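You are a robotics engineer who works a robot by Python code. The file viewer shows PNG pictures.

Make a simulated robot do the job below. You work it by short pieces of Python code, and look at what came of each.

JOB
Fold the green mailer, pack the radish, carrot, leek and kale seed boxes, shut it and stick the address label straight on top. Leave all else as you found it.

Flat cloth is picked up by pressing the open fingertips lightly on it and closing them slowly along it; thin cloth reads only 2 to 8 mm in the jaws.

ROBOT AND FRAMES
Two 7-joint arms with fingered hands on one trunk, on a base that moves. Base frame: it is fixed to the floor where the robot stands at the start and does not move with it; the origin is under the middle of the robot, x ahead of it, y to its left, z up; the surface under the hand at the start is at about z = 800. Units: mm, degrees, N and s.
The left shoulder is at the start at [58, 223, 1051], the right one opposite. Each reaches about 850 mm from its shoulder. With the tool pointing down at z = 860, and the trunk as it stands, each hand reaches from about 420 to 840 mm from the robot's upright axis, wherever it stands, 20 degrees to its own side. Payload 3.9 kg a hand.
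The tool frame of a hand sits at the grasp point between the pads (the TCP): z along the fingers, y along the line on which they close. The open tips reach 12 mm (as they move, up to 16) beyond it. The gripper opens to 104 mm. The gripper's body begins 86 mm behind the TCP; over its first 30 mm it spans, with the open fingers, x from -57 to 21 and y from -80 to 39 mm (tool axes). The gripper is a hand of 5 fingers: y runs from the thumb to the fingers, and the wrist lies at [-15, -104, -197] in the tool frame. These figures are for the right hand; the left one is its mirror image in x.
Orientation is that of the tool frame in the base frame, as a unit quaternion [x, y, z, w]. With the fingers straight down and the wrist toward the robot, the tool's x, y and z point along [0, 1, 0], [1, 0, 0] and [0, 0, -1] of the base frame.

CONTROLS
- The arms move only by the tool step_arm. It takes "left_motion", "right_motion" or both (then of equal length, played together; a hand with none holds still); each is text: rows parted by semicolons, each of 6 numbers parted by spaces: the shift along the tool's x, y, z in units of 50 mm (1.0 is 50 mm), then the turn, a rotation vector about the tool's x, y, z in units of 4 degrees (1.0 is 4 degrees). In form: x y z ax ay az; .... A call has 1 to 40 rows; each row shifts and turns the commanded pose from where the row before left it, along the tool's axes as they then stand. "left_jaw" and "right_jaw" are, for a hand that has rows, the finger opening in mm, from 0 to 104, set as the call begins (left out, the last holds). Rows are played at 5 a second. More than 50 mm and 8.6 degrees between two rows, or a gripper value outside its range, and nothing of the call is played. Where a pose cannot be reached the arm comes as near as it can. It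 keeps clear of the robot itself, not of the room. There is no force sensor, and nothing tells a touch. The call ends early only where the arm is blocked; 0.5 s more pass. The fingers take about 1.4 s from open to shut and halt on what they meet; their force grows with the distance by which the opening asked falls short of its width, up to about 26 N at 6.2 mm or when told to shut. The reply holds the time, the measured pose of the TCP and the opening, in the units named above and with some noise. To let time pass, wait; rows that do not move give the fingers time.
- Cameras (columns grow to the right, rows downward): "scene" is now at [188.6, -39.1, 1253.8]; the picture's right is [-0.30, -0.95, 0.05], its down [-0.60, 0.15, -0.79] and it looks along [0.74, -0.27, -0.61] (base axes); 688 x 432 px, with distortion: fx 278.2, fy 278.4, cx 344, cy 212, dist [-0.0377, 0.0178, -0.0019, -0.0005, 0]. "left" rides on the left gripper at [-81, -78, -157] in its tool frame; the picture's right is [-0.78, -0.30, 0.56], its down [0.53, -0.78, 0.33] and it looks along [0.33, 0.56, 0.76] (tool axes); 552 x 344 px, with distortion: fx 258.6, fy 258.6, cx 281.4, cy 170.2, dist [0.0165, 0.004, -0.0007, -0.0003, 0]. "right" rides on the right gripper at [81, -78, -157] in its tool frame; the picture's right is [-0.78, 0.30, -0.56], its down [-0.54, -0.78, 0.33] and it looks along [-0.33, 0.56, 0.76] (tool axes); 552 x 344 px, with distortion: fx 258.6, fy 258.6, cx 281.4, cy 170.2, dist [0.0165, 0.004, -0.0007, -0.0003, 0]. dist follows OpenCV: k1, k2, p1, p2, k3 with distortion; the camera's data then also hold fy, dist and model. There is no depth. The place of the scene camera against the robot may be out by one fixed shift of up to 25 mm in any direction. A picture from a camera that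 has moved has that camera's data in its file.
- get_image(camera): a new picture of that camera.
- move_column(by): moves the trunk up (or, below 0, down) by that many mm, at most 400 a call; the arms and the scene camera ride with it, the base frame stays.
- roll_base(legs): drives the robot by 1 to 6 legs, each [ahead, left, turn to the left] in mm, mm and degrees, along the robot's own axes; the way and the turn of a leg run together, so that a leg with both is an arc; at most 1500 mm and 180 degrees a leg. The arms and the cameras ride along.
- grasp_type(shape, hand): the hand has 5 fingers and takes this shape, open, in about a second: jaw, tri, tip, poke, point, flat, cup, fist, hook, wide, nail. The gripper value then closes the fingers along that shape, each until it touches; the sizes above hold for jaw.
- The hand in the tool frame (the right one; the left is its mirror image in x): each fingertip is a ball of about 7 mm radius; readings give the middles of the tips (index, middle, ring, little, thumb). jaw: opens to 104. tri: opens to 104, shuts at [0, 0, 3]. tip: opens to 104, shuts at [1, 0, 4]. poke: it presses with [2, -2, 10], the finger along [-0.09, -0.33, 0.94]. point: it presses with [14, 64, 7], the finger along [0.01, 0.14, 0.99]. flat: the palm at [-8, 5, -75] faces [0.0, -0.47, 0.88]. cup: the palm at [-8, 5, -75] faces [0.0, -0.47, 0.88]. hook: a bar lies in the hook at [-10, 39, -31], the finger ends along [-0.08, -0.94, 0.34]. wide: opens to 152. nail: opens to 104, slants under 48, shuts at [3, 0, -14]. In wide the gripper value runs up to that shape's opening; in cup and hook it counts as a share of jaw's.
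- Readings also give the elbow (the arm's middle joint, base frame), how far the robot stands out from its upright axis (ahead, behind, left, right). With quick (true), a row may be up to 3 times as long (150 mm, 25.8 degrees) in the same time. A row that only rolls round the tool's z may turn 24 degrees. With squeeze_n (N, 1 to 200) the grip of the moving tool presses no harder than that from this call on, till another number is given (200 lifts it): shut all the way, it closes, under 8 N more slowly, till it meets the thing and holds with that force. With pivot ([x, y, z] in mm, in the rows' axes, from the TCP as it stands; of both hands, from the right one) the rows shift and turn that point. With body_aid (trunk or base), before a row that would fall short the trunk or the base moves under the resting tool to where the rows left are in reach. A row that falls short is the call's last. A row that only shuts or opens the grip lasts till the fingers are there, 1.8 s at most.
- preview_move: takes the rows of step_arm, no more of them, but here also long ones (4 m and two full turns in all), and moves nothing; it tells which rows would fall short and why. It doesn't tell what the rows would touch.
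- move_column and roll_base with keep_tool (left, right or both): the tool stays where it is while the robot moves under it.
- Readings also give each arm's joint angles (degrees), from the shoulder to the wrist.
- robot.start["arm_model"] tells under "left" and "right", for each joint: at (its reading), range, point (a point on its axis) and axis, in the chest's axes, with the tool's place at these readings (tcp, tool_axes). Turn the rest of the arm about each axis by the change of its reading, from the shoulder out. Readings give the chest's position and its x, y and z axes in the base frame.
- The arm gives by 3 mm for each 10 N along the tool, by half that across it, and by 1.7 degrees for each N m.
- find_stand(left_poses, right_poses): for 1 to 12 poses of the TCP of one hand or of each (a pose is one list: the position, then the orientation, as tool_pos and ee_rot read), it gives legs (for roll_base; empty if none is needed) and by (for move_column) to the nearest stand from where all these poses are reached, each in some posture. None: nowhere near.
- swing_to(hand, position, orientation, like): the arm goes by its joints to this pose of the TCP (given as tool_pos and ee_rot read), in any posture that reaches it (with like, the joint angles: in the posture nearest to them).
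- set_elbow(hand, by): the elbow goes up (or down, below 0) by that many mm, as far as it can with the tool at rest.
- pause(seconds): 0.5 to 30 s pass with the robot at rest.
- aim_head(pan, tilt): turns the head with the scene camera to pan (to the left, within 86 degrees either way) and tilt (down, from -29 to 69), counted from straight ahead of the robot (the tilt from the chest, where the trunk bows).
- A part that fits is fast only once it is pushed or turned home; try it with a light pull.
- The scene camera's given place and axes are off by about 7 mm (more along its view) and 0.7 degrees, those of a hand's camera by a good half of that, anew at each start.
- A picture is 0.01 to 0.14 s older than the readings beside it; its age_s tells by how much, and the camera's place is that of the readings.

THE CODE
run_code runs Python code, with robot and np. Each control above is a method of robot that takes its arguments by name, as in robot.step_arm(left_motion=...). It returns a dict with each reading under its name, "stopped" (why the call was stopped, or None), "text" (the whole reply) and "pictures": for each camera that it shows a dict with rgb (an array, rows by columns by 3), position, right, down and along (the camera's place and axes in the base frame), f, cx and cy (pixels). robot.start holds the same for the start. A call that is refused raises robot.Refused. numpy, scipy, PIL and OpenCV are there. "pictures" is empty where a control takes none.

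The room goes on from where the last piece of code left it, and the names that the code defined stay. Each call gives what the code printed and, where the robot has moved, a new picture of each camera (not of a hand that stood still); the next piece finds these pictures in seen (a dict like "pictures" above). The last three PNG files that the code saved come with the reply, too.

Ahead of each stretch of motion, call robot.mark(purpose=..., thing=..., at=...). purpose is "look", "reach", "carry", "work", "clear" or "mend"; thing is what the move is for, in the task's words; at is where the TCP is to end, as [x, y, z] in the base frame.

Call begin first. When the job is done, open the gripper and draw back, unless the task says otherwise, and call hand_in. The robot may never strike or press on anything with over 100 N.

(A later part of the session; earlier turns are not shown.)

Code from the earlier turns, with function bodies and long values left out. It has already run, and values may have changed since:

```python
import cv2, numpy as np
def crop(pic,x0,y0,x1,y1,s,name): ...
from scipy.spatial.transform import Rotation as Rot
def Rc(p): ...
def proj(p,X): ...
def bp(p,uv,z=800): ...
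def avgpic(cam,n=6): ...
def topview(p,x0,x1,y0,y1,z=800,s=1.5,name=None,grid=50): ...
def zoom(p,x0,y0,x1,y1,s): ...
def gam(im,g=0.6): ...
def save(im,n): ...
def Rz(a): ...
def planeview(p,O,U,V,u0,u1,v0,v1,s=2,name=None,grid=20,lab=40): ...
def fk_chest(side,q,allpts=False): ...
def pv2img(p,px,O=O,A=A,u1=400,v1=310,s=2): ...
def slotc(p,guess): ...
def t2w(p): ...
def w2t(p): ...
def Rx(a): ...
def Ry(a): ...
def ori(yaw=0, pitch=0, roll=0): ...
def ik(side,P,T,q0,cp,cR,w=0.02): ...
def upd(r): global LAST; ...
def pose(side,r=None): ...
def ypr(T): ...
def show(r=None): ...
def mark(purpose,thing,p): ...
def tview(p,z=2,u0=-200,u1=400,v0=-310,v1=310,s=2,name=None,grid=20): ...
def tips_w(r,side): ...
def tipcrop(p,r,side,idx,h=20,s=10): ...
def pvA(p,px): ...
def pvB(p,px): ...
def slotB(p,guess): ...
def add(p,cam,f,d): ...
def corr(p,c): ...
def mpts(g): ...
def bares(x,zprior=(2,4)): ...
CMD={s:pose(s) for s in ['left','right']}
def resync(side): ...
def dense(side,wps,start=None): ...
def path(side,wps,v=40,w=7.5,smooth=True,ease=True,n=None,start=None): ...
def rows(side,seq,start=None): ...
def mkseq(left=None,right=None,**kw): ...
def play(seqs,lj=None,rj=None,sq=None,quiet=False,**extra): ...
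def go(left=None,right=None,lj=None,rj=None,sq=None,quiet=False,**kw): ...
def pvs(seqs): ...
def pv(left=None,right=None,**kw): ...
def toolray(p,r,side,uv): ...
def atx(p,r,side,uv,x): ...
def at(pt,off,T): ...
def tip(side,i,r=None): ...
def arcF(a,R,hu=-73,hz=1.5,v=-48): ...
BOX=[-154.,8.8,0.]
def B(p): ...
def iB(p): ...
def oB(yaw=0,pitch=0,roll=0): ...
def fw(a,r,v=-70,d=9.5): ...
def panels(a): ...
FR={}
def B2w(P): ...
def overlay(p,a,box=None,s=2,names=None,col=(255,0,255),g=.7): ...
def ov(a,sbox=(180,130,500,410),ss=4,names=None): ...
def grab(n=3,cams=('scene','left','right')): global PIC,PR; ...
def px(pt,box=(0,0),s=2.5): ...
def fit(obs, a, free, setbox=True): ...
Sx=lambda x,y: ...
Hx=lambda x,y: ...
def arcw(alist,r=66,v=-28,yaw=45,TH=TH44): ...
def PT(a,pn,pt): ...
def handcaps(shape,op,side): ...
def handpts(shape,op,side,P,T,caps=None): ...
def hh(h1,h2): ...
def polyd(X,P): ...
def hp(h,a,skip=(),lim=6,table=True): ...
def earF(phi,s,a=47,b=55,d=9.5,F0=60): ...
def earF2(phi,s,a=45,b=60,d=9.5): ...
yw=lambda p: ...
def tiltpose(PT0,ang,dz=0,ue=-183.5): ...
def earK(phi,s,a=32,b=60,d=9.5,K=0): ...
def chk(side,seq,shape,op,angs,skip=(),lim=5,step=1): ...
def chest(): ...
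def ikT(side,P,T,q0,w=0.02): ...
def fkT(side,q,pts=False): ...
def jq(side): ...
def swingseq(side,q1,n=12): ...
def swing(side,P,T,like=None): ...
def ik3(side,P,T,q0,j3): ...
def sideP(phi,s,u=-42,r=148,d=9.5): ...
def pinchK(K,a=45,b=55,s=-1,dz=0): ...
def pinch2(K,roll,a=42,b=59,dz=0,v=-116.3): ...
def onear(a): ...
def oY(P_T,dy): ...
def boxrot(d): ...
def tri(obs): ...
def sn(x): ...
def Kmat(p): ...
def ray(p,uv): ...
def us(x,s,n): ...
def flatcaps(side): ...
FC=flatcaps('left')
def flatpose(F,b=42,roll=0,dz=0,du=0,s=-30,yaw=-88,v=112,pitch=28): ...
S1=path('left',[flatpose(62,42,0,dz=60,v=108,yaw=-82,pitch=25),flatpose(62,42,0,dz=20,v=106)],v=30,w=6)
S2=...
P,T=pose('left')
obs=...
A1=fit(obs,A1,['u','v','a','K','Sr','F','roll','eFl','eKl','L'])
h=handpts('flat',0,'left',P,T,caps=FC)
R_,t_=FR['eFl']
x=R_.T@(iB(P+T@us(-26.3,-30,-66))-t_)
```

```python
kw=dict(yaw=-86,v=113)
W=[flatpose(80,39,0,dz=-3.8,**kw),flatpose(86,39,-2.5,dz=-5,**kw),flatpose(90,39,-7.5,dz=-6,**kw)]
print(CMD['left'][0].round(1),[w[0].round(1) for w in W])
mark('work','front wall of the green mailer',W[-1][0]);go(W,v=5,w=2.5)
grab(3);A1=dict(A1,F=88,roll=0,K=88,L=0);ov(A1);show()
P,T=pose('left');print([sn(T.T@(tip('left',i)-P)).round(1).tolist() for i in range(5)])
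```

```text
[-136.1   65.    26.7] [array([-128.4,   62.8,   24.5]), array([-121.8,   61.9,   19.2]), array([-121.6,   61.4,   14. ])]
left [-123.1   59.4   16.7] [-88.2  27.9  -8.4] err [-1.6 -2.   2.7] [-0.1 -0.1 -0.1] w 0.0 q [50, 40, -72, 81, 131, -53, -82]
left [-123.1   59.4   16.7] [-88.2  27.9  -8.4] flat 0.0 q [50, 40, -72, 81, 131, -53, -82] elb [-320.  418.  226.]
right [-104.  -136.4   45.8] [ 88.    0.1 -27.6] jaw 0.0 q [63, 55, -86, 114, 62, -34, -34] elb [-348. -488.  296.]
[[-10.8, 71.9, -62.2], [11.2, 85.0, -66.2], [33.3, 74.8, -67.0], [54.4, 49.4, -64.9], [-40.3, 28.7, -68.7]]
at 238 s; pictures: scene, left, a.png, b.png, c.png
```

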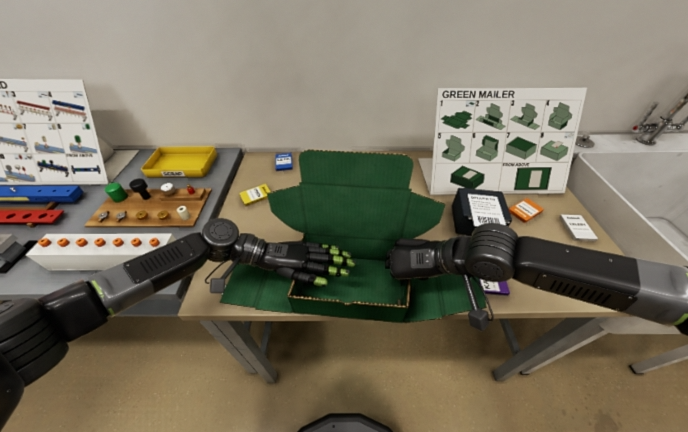

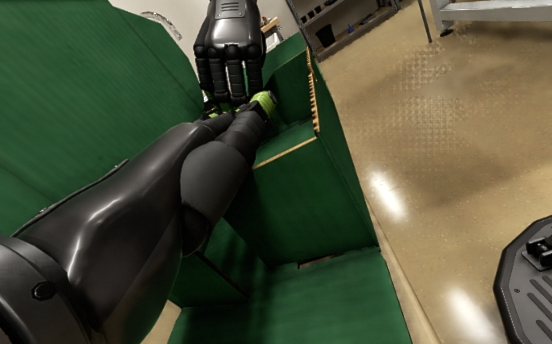

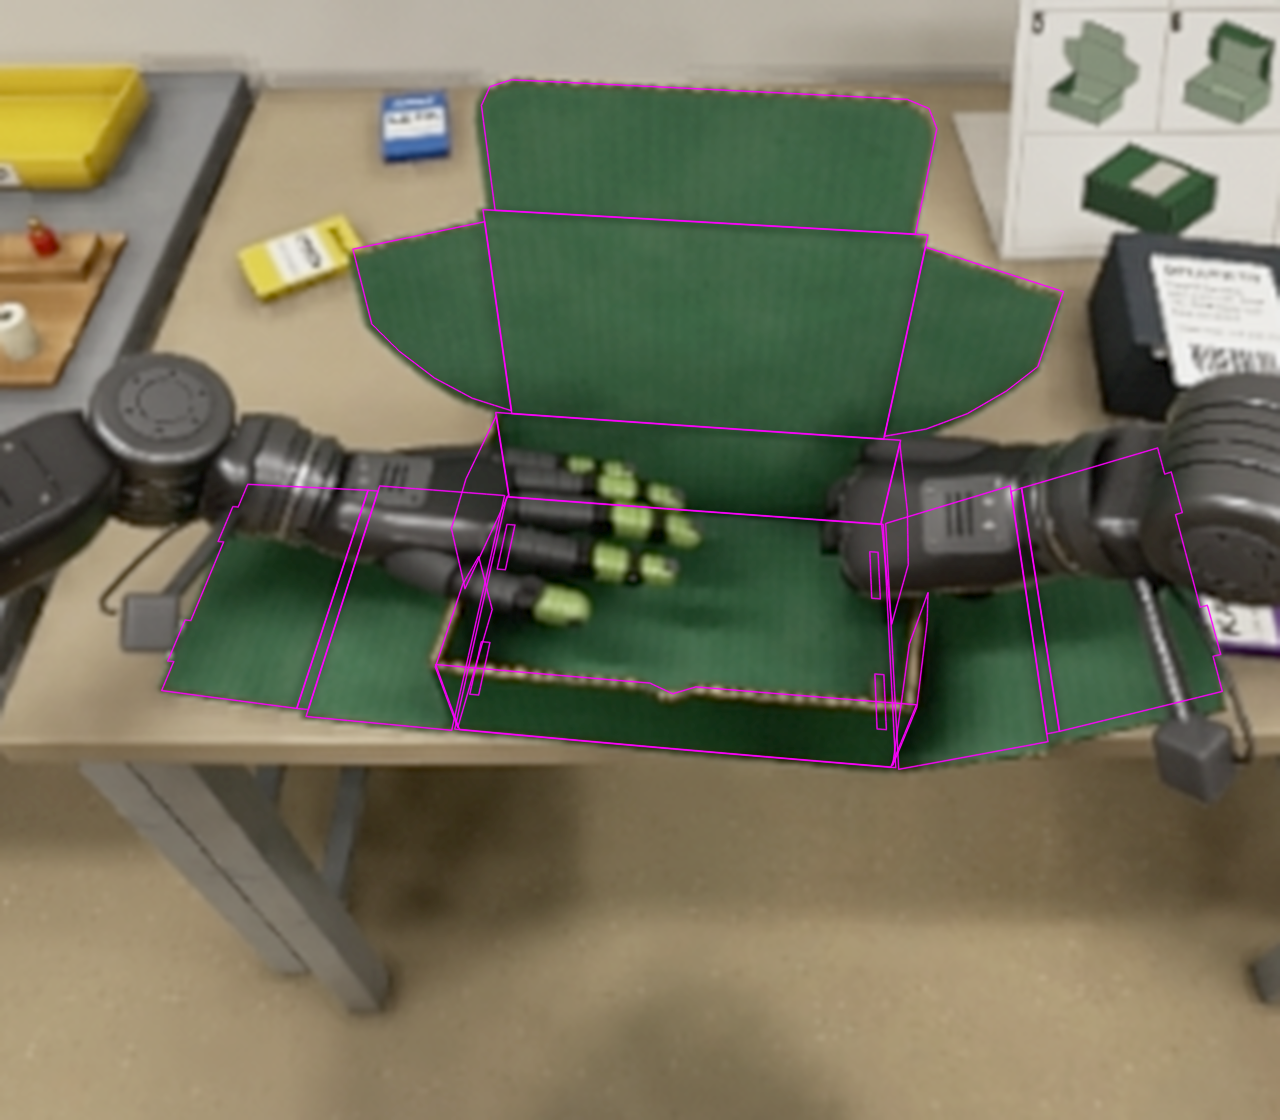

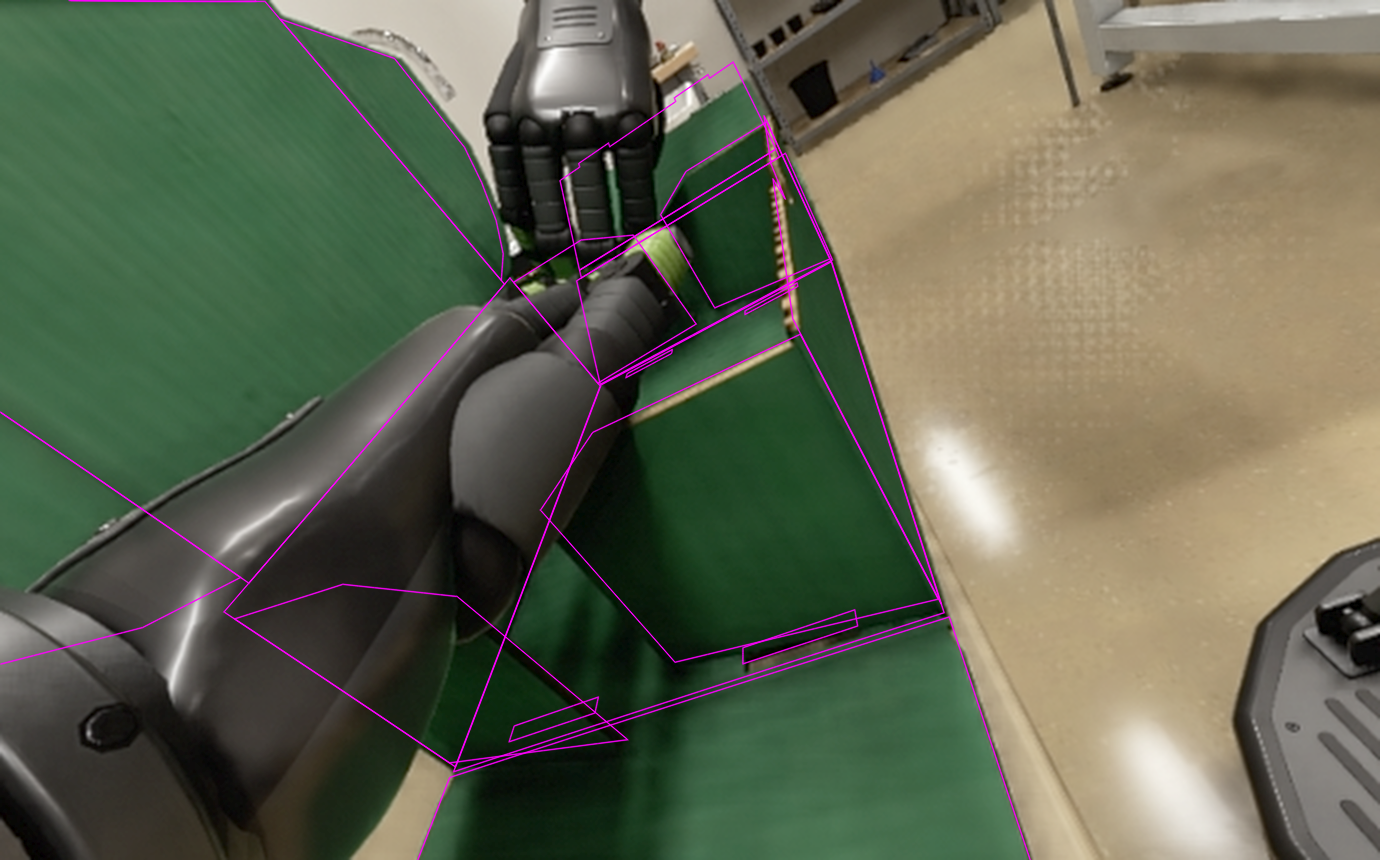

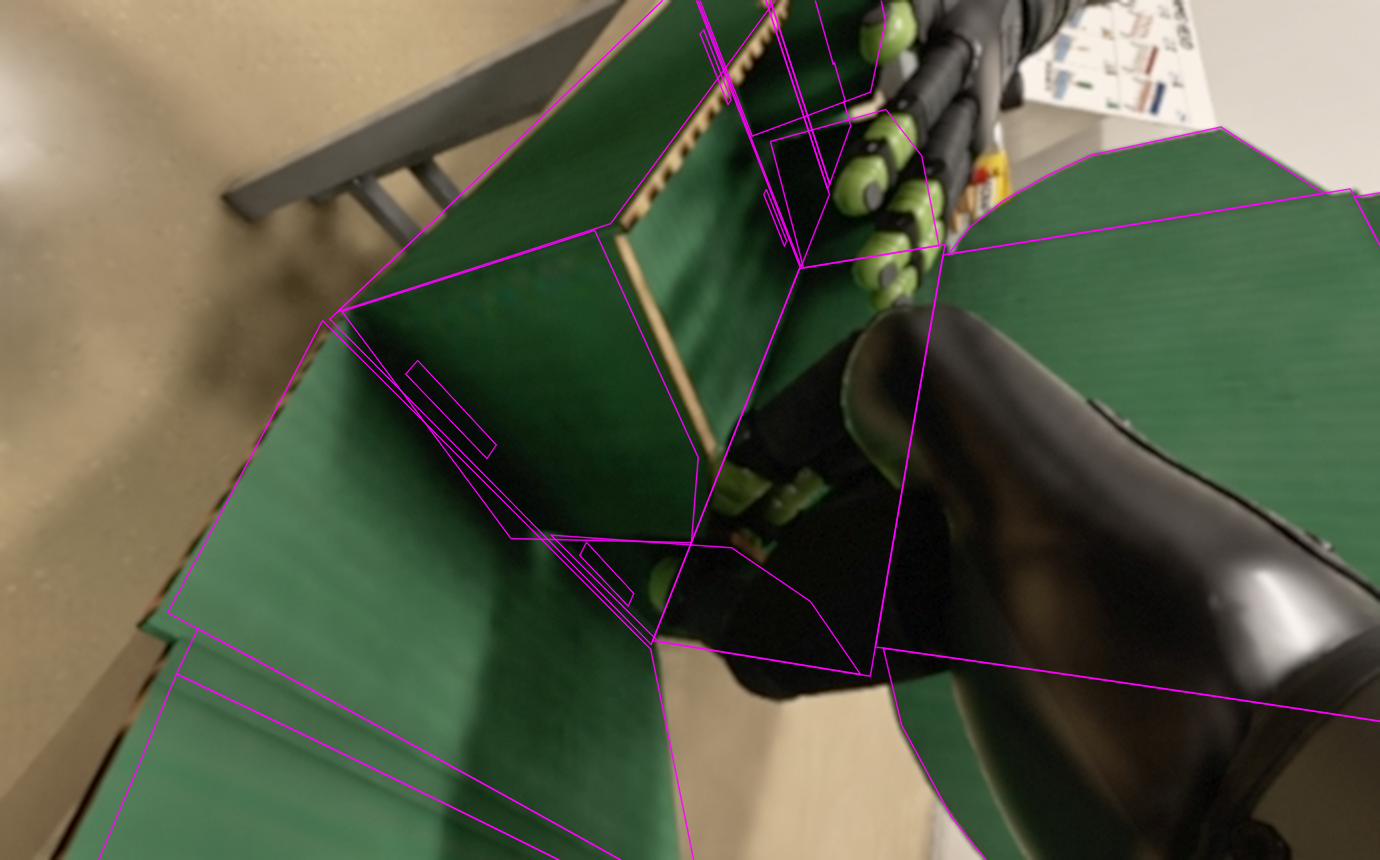

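```python
LF=flatpose(90,39,-8.5,dz=-10,du=1.5,**kw)
mark('work','left ears of the green mailer',LF[0])
go([LF],[(CMD['right'][0]+[0,0,4],None)],v=1.6,w=2)
grab(3);ov(A1);show()
P,T=pose('left');print([sn(T.T@(tip('left',i)-P)).round(1).tolist() for i in range(5)])
```

```text
left [-121.9   60.7   14.4] [-87.8  27.5  -9.3] err [-0.7 -0.7  4.7] [ 0.2 -0.3 -0.1] w 0.0 q [50, 40, -72, 80, 131, -54, -81]
right [-105.6 -136.8   47.1] [ 88.    0.1 -27.3] err [-1.2  0.7  1.7] [ 0.1 -0.4  0.4] w 0.0 q [63, 56, -86, 115, 62, -34, -34]
left [-121.9   60.7   14.4] [-87.8  27.5  -9.3] flat 0.0 q [50, 40, -72, 80, 131, -54, -81] elb [-316.  414.  220.]
right [-105.6 -136.8   47.1] [ 88.    0.1 -27.3] jaw 0.0 q [63, 56, -86, 115, 62, -34, -34] elb [-347. -490.  295.]
[[-11.8, 71.6, -62.1], [11.2, 85.0, -66.2], [33.3, 74.8, -67.0], [54.4, 49.4, -64.9], [-41.1, 28.6, -67.9]]
at 240 s; pictures: scene, a.png, b.png, c.png
```

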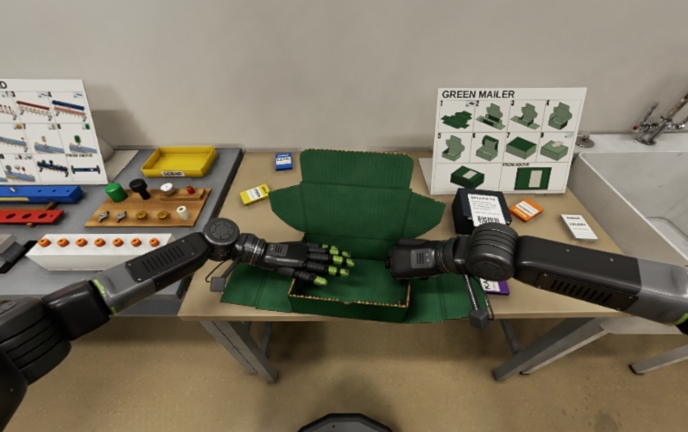

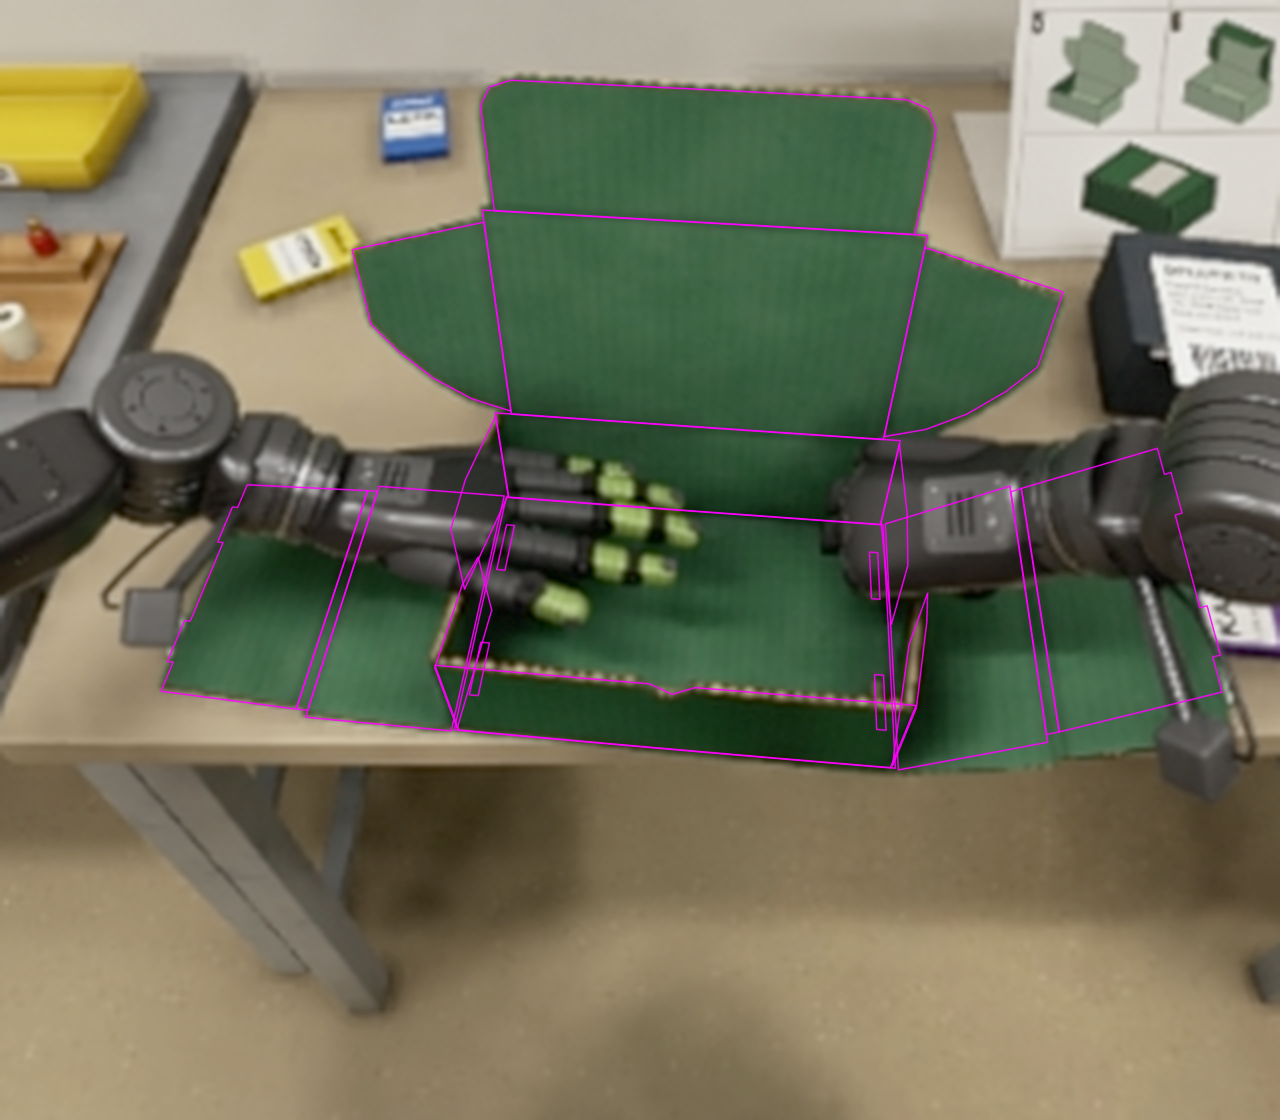

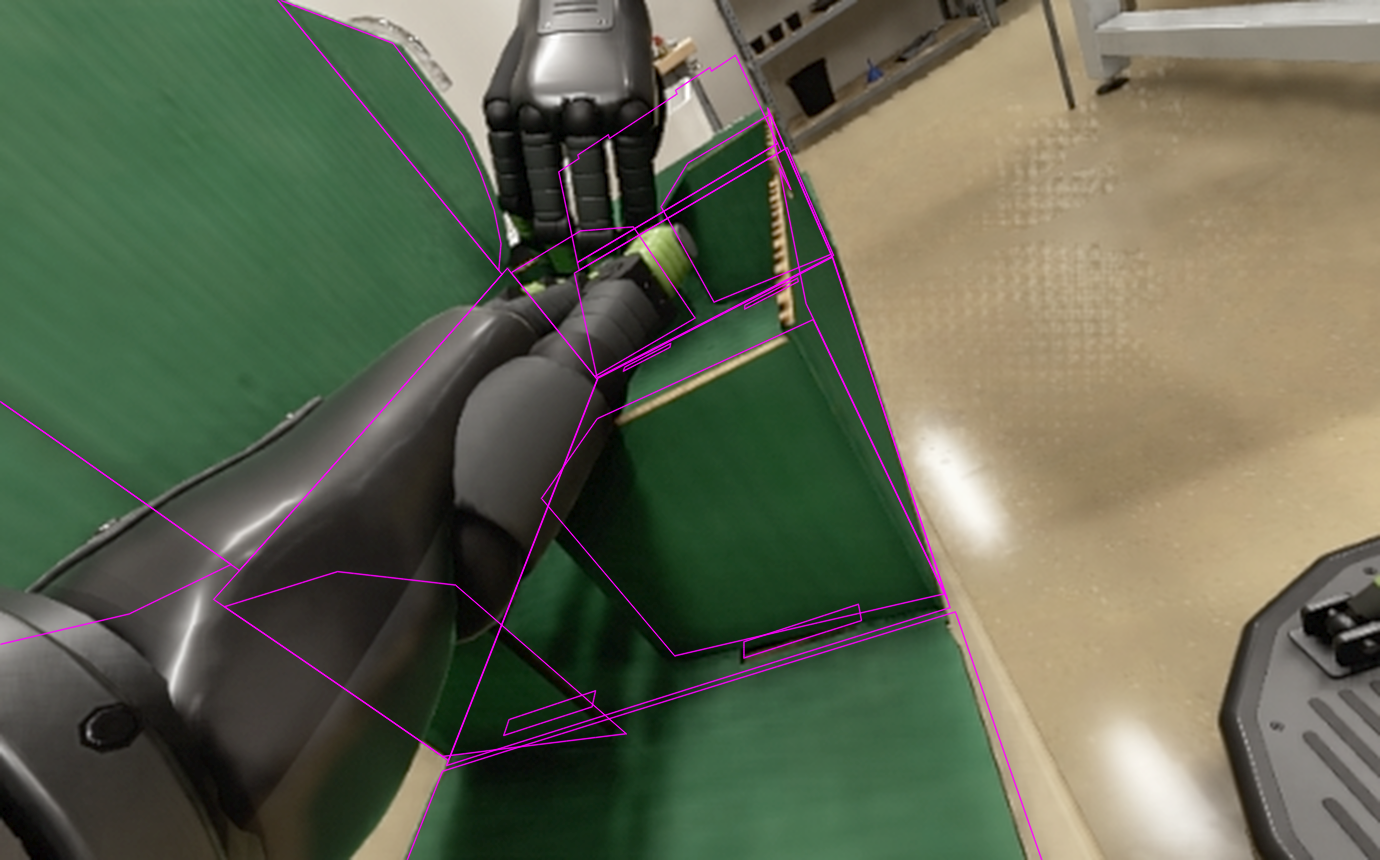

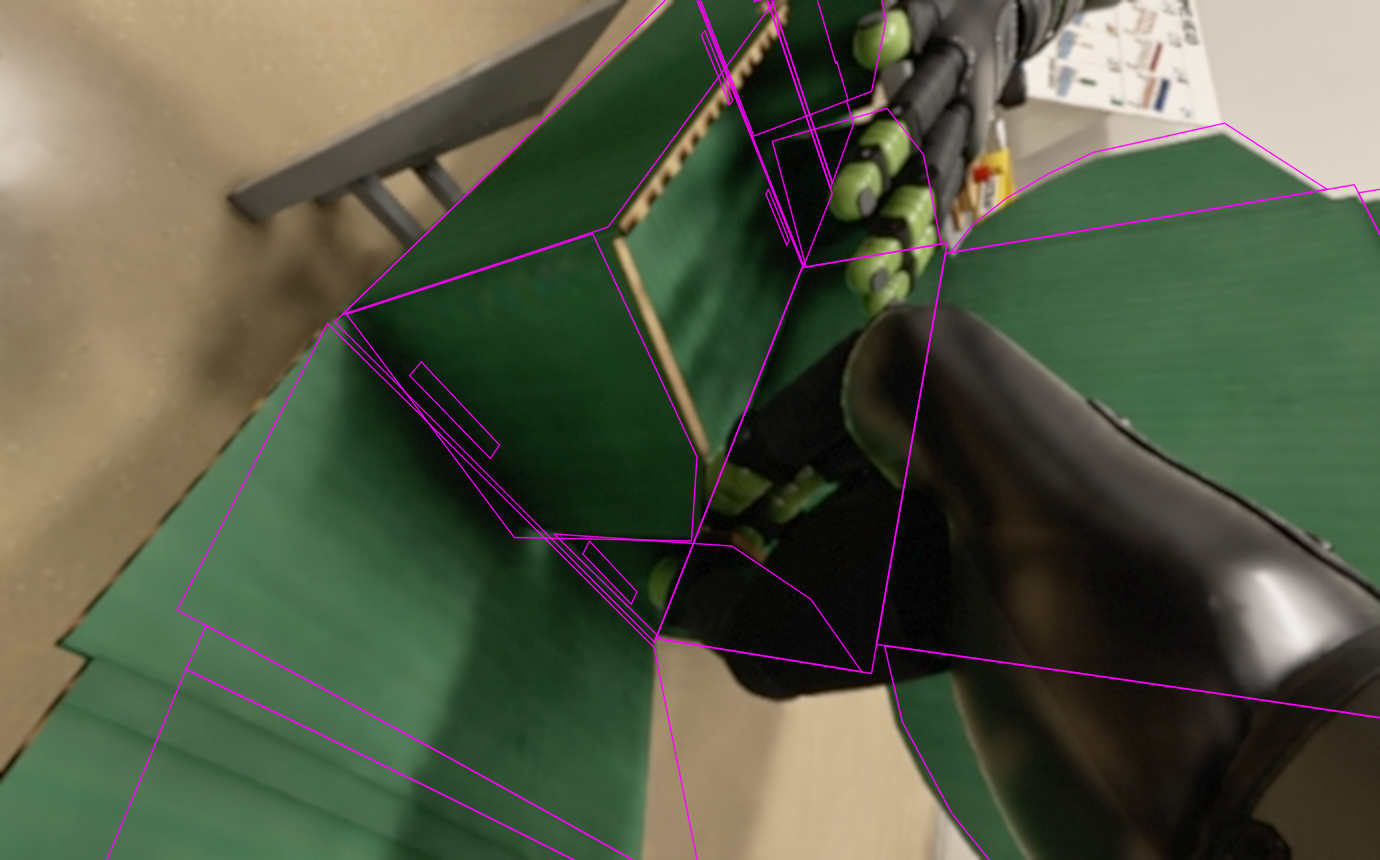

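```python
def jtips(op): return np.array([0,-(op/2+7.6),2.4]),np.array([-11,op/2+7.3,4.])
def sidepts(th,ph,s=-1):
    # returns (v,z) of outer top, inner hinge and direction of inner wall, in a frame with w = outward distance from the side hinge
    d=lambda a:np.array([np.cos(np.radians(a)),np.sin(np.radians(a))])
    o=np.array([0,1.5])+81*d(th);i=o+6.5*d(th+ph/2);return o,i,d(th+ph),d(th+ph-90)
def Bw(u,wz,s=-1): return B([u,s*(119.5+wz[0]),wz[1]])
def onInner(th,ph,r,d=9): o,i,e,n=sidepts(th,ph);return i+r*e+d*n
def thumbpose(wz,p,op=57,u=-10,yaw=90,s=-1):
    return at(Bw(u,wz,s),jtips(op)[0],oB(-s*yaw,p))
A2=dict(A1,F=89,K=87.5,L=0,eFr=86,eKr=86)
hl=handpts('flat',0,'left',*pose('left'),caps=FC);q=jq('right')
for th,ph,r,p in ((23,0,62,60),(40,3,62,58),(60,8,62,55),(82,15,62,52),(90,25,62,50),(90,55,62,50),(90,85,62,50),(90,65,30,58)):
    for yaw in (90,):
        P,T=thumbpose(onInner(th,ph,r),p,yaw=yaw);h=handpts('jaw',57,'right',P,T);a=dict(A2,Sr=th,Gr=ph/2,Ir=ph/2)
        q,e=ik3('right',P,T,[45,60,-70,90,140,-60,-90],-70)
        print(th,ph,yaw,iB(P).round(),hp(h,a,lim=10),hh(hl,h),q.round(),round(e,1),'wrist',(P+T@[-15,-104,-197]).round())
```

```text
23 0 90 [ -10. -245.   84.] {('th', 'Ir'): 3, ('thT', 'Ir'): 0} (215, 'midT', 'midT') [  26.   55.  -43.   68.  164.  -85. -114.] 1.2 wrist [-156. -489.   93.]
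40 3 90 [ -10. -221.  125.] {('th', 'Ir'): 9, ('thT', 'Ir'): 0} (202, 'midT', 'midT') [  27.   60.  -42.   80.  164.  -76. -109.] 1.4 wrist [-154. -465.  142.]
60 8 90 [ -10. -176.  163.] {('thT', 'Ir'): 0} (179, 'midT', 'midT') [  33.   63.  -48.   91.  164.  -64. -104.] 1.2 wrist [-149. -419.  190.]
82 15 90 [ -10. -112.  181.] {('thT', 'Ir'): 0} (140, 'midT', 'thT') [  46.   62.  -61.   99.  164.  -51. -101.] 0.5 wrist [-142. -354.  220.]
90 25 90 [-10. -79. 178.] {('thT', 'Ir'): 0} (113, 'midT', 'thT') [  53.   59.  -69.  101.  164.  -44. -100.] 0.0 wrist [-138. -320.  225.]
90 55 90 [-10. -50. 160.] {('thT', 'Ir'): 0} (79, 'midT', 'thT') [  51.   55.  -70.  100.  162.  -41. -101.] 0.0 wrist [-135. -291.  207.]
90 85 90 [-10. -33. 131.] {('thT', 'Ir'): 0} (50, 'midT', 'thT') [  49.   51.  -70.   97.  161.  -41. -104.] 0.0 wrist [-134. -274.  178.]
90 65 90 [-10. -76. 141.] {('thT', 'Ir'): 0} (87, 'midT', 'thT') [  37.   52.  -57.   93.  164.  -52. -108.] 0.5 wrist [-138. -321.  157.]
at 240 s; pictures: none, as the robot has not moved
```

```python
LF=flatpose(90,39,-9.3,dz=-11,du=1.5,**kw)
mark('clear','right back ear of the green mailer',CMD['right'][0])
play({'left':[LF]*2},quiet=True)
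go(None,[(CMD['right'][0]+[0,0,3],None)],rj=57,n=3)
grab(3);ov(A2);show()
```

```text
right [-105.6 -137.5   48.3] [ 87.9  -0.  -27.1] err [-1.3 -0.1 -0.1] [-0.  -0.1  0.3] w 29.0 q [63, 56, -86, 115, 62, -34, -34]
left [-121.    60.9   13.9] [-87.3  27.7 -10.1] flat 0.0 q [50, 40, -72, 80, 131, -54, -81] elb [-316.  413.  221.]
right [-105.6 -137.5   48.3] [ 87.9  -0.  -27.1] jaw 29.0 q [63, 56, -86, 115, 62, -34, -34] elb [-348. -489.  298.]
at 242 s; pictures: scene, right, a.png, b.png, c.png
```

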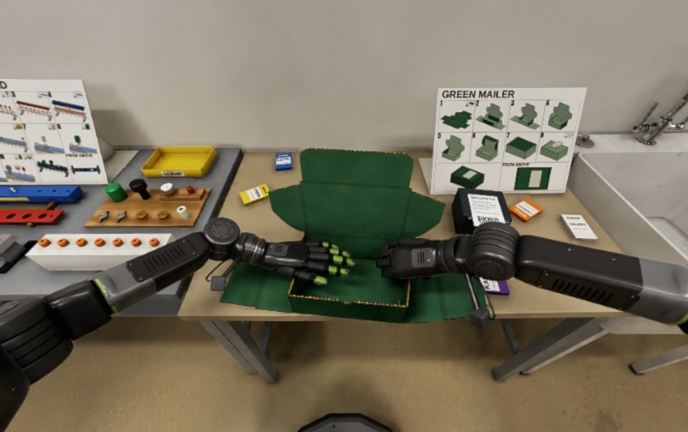

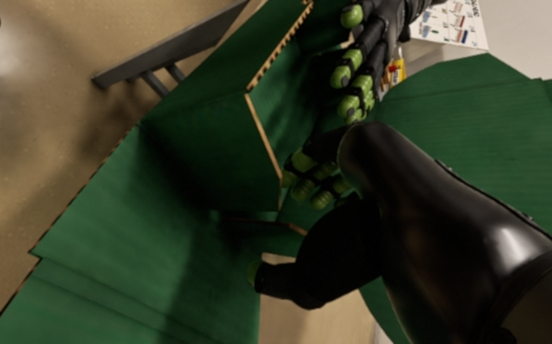

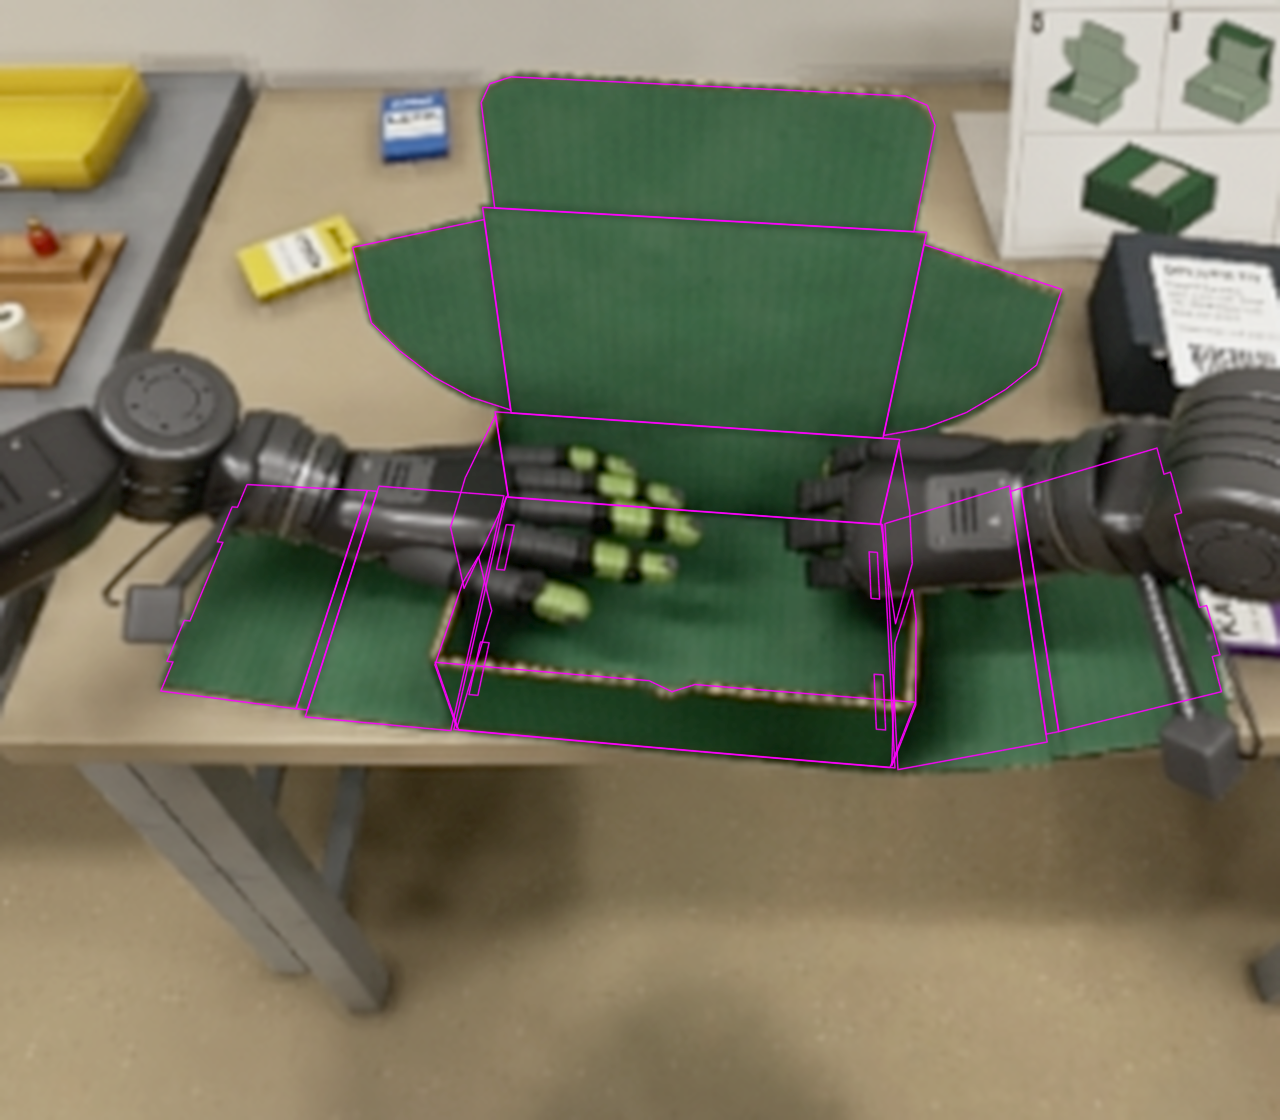

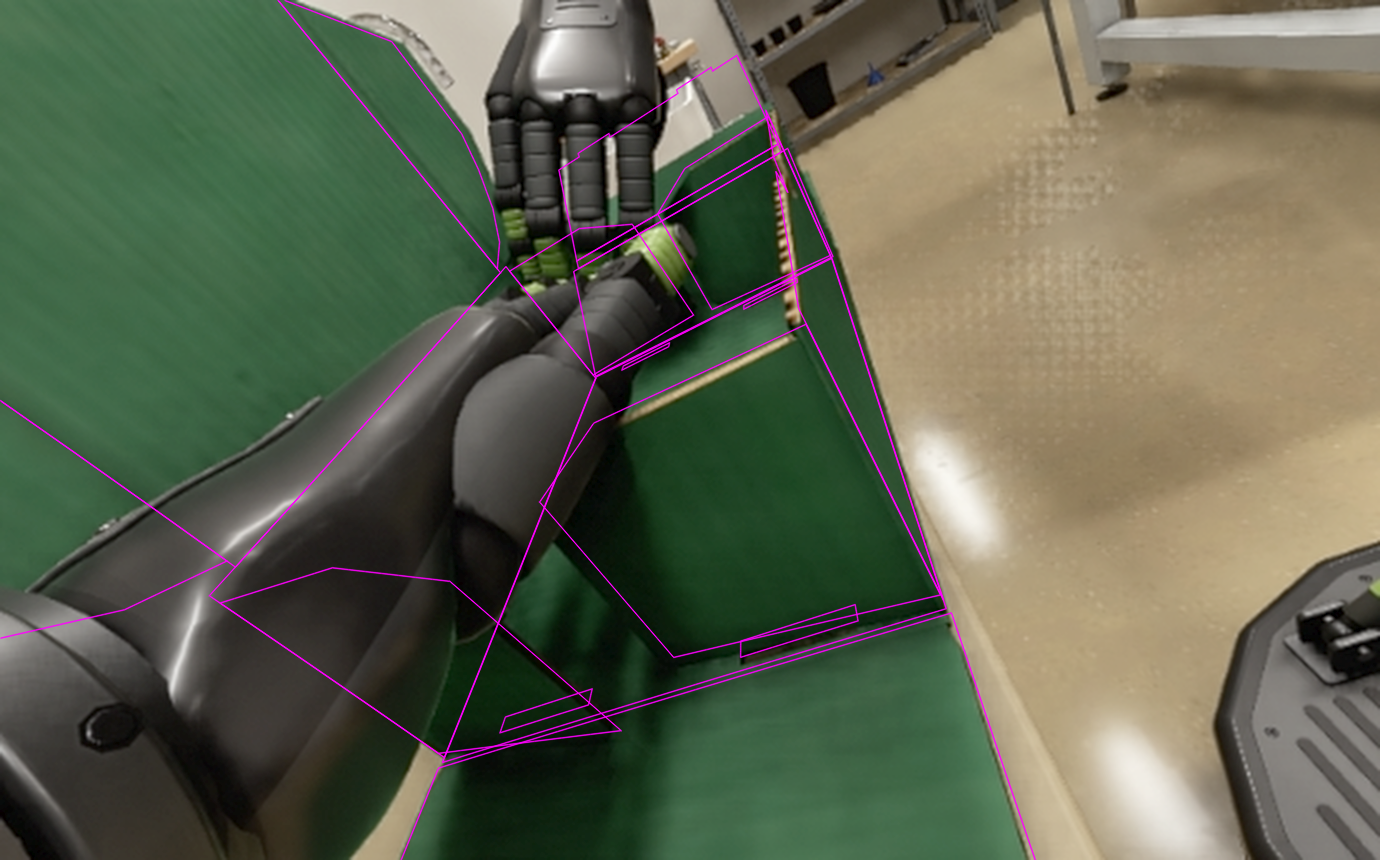

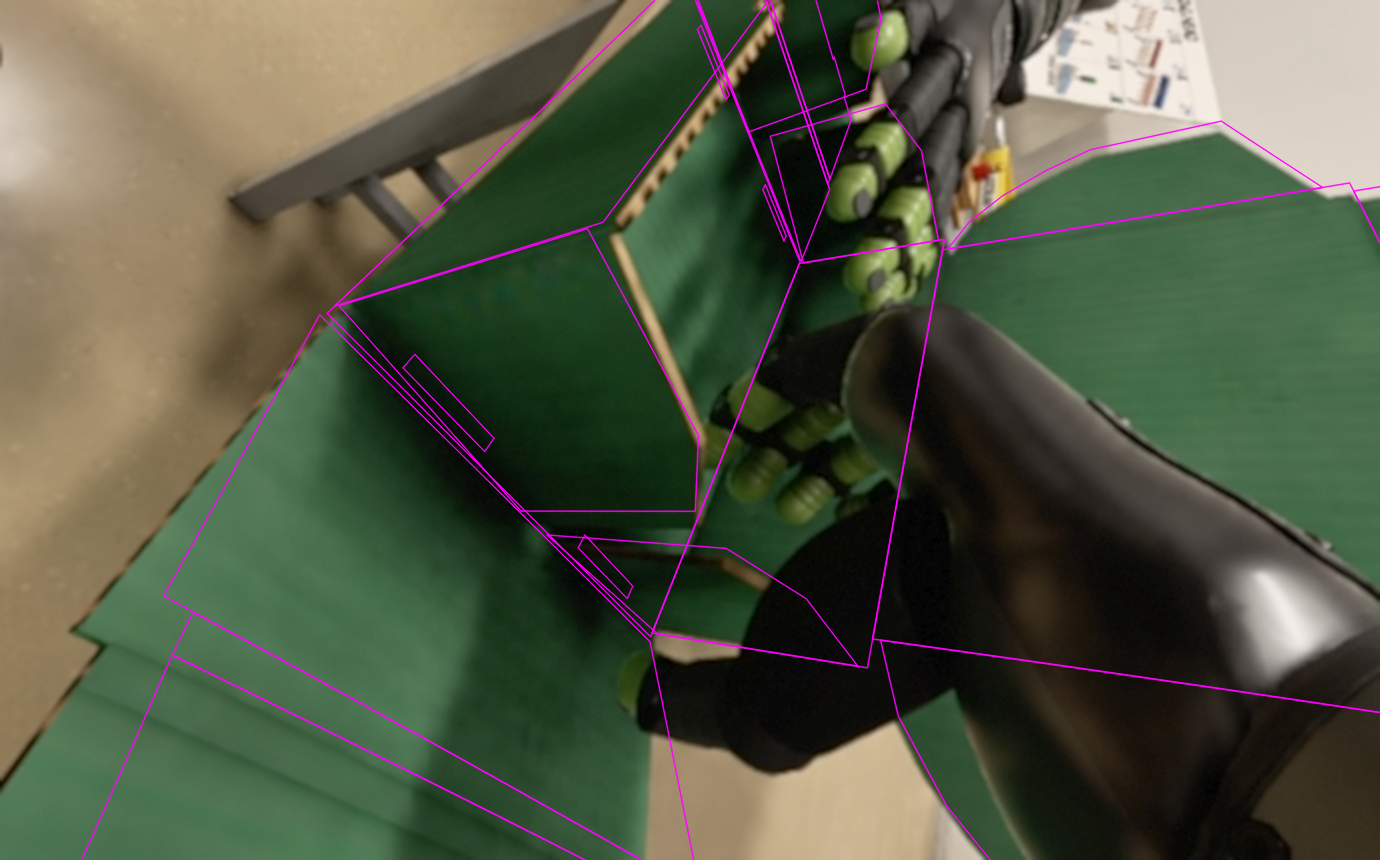

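```python
upd(robot.get_image(camera='scene')) if False else None
obs=[('right','Sr',(-77.3,-200.5),Hx(72,631)),('scene','Sr',(-77.3,-200.5),Sx(1052,764)),('left','F',(-157,115.4),Hx(795,324)),('scene','F',(-157,-115.4),Sx(912,702)),('scene','F',(-157,115.4),Sx(438,661)),('right','F',(-157,-115.4),Hx(618,225)),('scene','L',(306.5,107),Sx(483,207)),('scene','L',(306.5,-107),Sx(926,232)),('scene','Sl',(-77.3,200.5),Sx(308,715)),('right','base',(76.5,-118),Hx(654,633)),('left','base',(-76.5,118),Hx(947,612)),('left','base',(76.5,118),Hx(445,760))]
A2=fit(obs,dict(A2,Sr=25,roll=0),['u','v','a','K','F','Sr']);print(BOX)
P0,T0=CMD['right']
TH57=jtips(57)[0]
W=[(P0-T0[:,2]*45+[0,-4,8],T0),thumbpose([60,125],14,u=-8),thumbpose([160,120],38),thumbpose([188,70],50),thumbpose([180,50],50)]
W[1]=(W[1][0],oB(90,14,-14))
S1=path('right',W,v=36,w=7.5);chk('right',S1,'jaw',57,A2,lim=9);print(len(S1))
W2=[thumbpose([156,52],50)]+[thumbpose(onInner(th,ph,r,d),p) for th,ph,r,p,d in ((28,1,62,50,12),(42,4,62,50,10),(60,8,62,50,9),(80,15,62,49,9))]
S2=path('right',W2,v=22,start=S1[-1]);pvs({'right':S1+S2})
```

```text
{'u': -112.7, 'v': -23.2, 'a': -6.1, 'K': 87.4, 'F': 90.3, 'Sr': 25.2} res [-0.1 -0.   0.3 -2.4 -2.1 -3.6  0.1 -0.8 -1.2 -0.6 -3.3  0.  -0.7 -0.1 -0.5 -0.  -1.3  0.4 -1.5  0.1  0.5 -0.  -1.5  2. ]
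[-112.74923590195839, -23.172966049207627, -6.055954818954034]
12
23 rows: every row is in reach
right fingertips at the last pose, as now bent (base frame): [[459.0, -145.0, 1003.0], [475.0, -152.0, 1002.0], [489.0, -162.0, 1005.0], [499.0, -175.0, 1013.0], [446.0, -191.0, 949.0]]
at 242 s; pictures: scene
```

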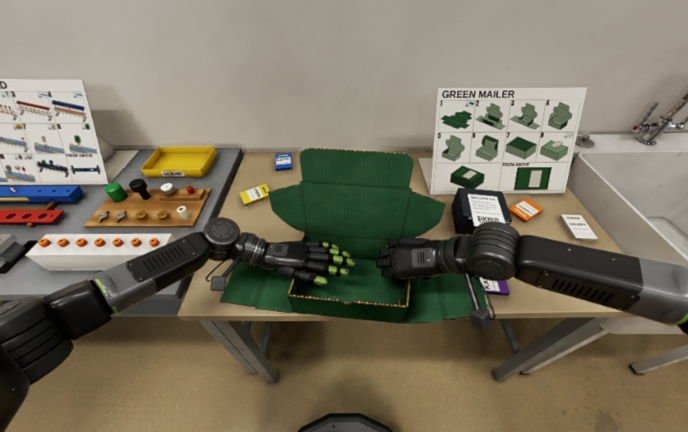

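```python
mark('reach','right side wall of the green mailer',S1[-1][0]);play({'right':S1},quiet=True)
mark('work','right side wall of the green mailer',S2[-1][0]);play({'right':S2})
grab(3);A2=dict(A2,Sr=80,Gr=7.5,Ir=7.5);ov(A2);show()
```

```text
right [-134.9 -138.4  178.2] [84.  49.2 -0. ] err [-0.  -1.3 -0.9] [ 0.1 -0.   0.1] w 56.9 q [26, 50, -29, 101, 136, -59, -79]
left [-120.5   59.3   13.9] [-87.4  27.7  -9.9] flat 0.0 q [50, 40, -72, 80, 131, -54, -81] elb [-317.  412.  221.]
right [-134.9 -138.4  178.2] [84.  49.2 -0. ] jaw 56.9 q [26, 50, -29, 101, 136, -59, -79] elb [-418. -477.  200.]
at 249 s; pictures: scene, right, a.png, b.png, c.png
```

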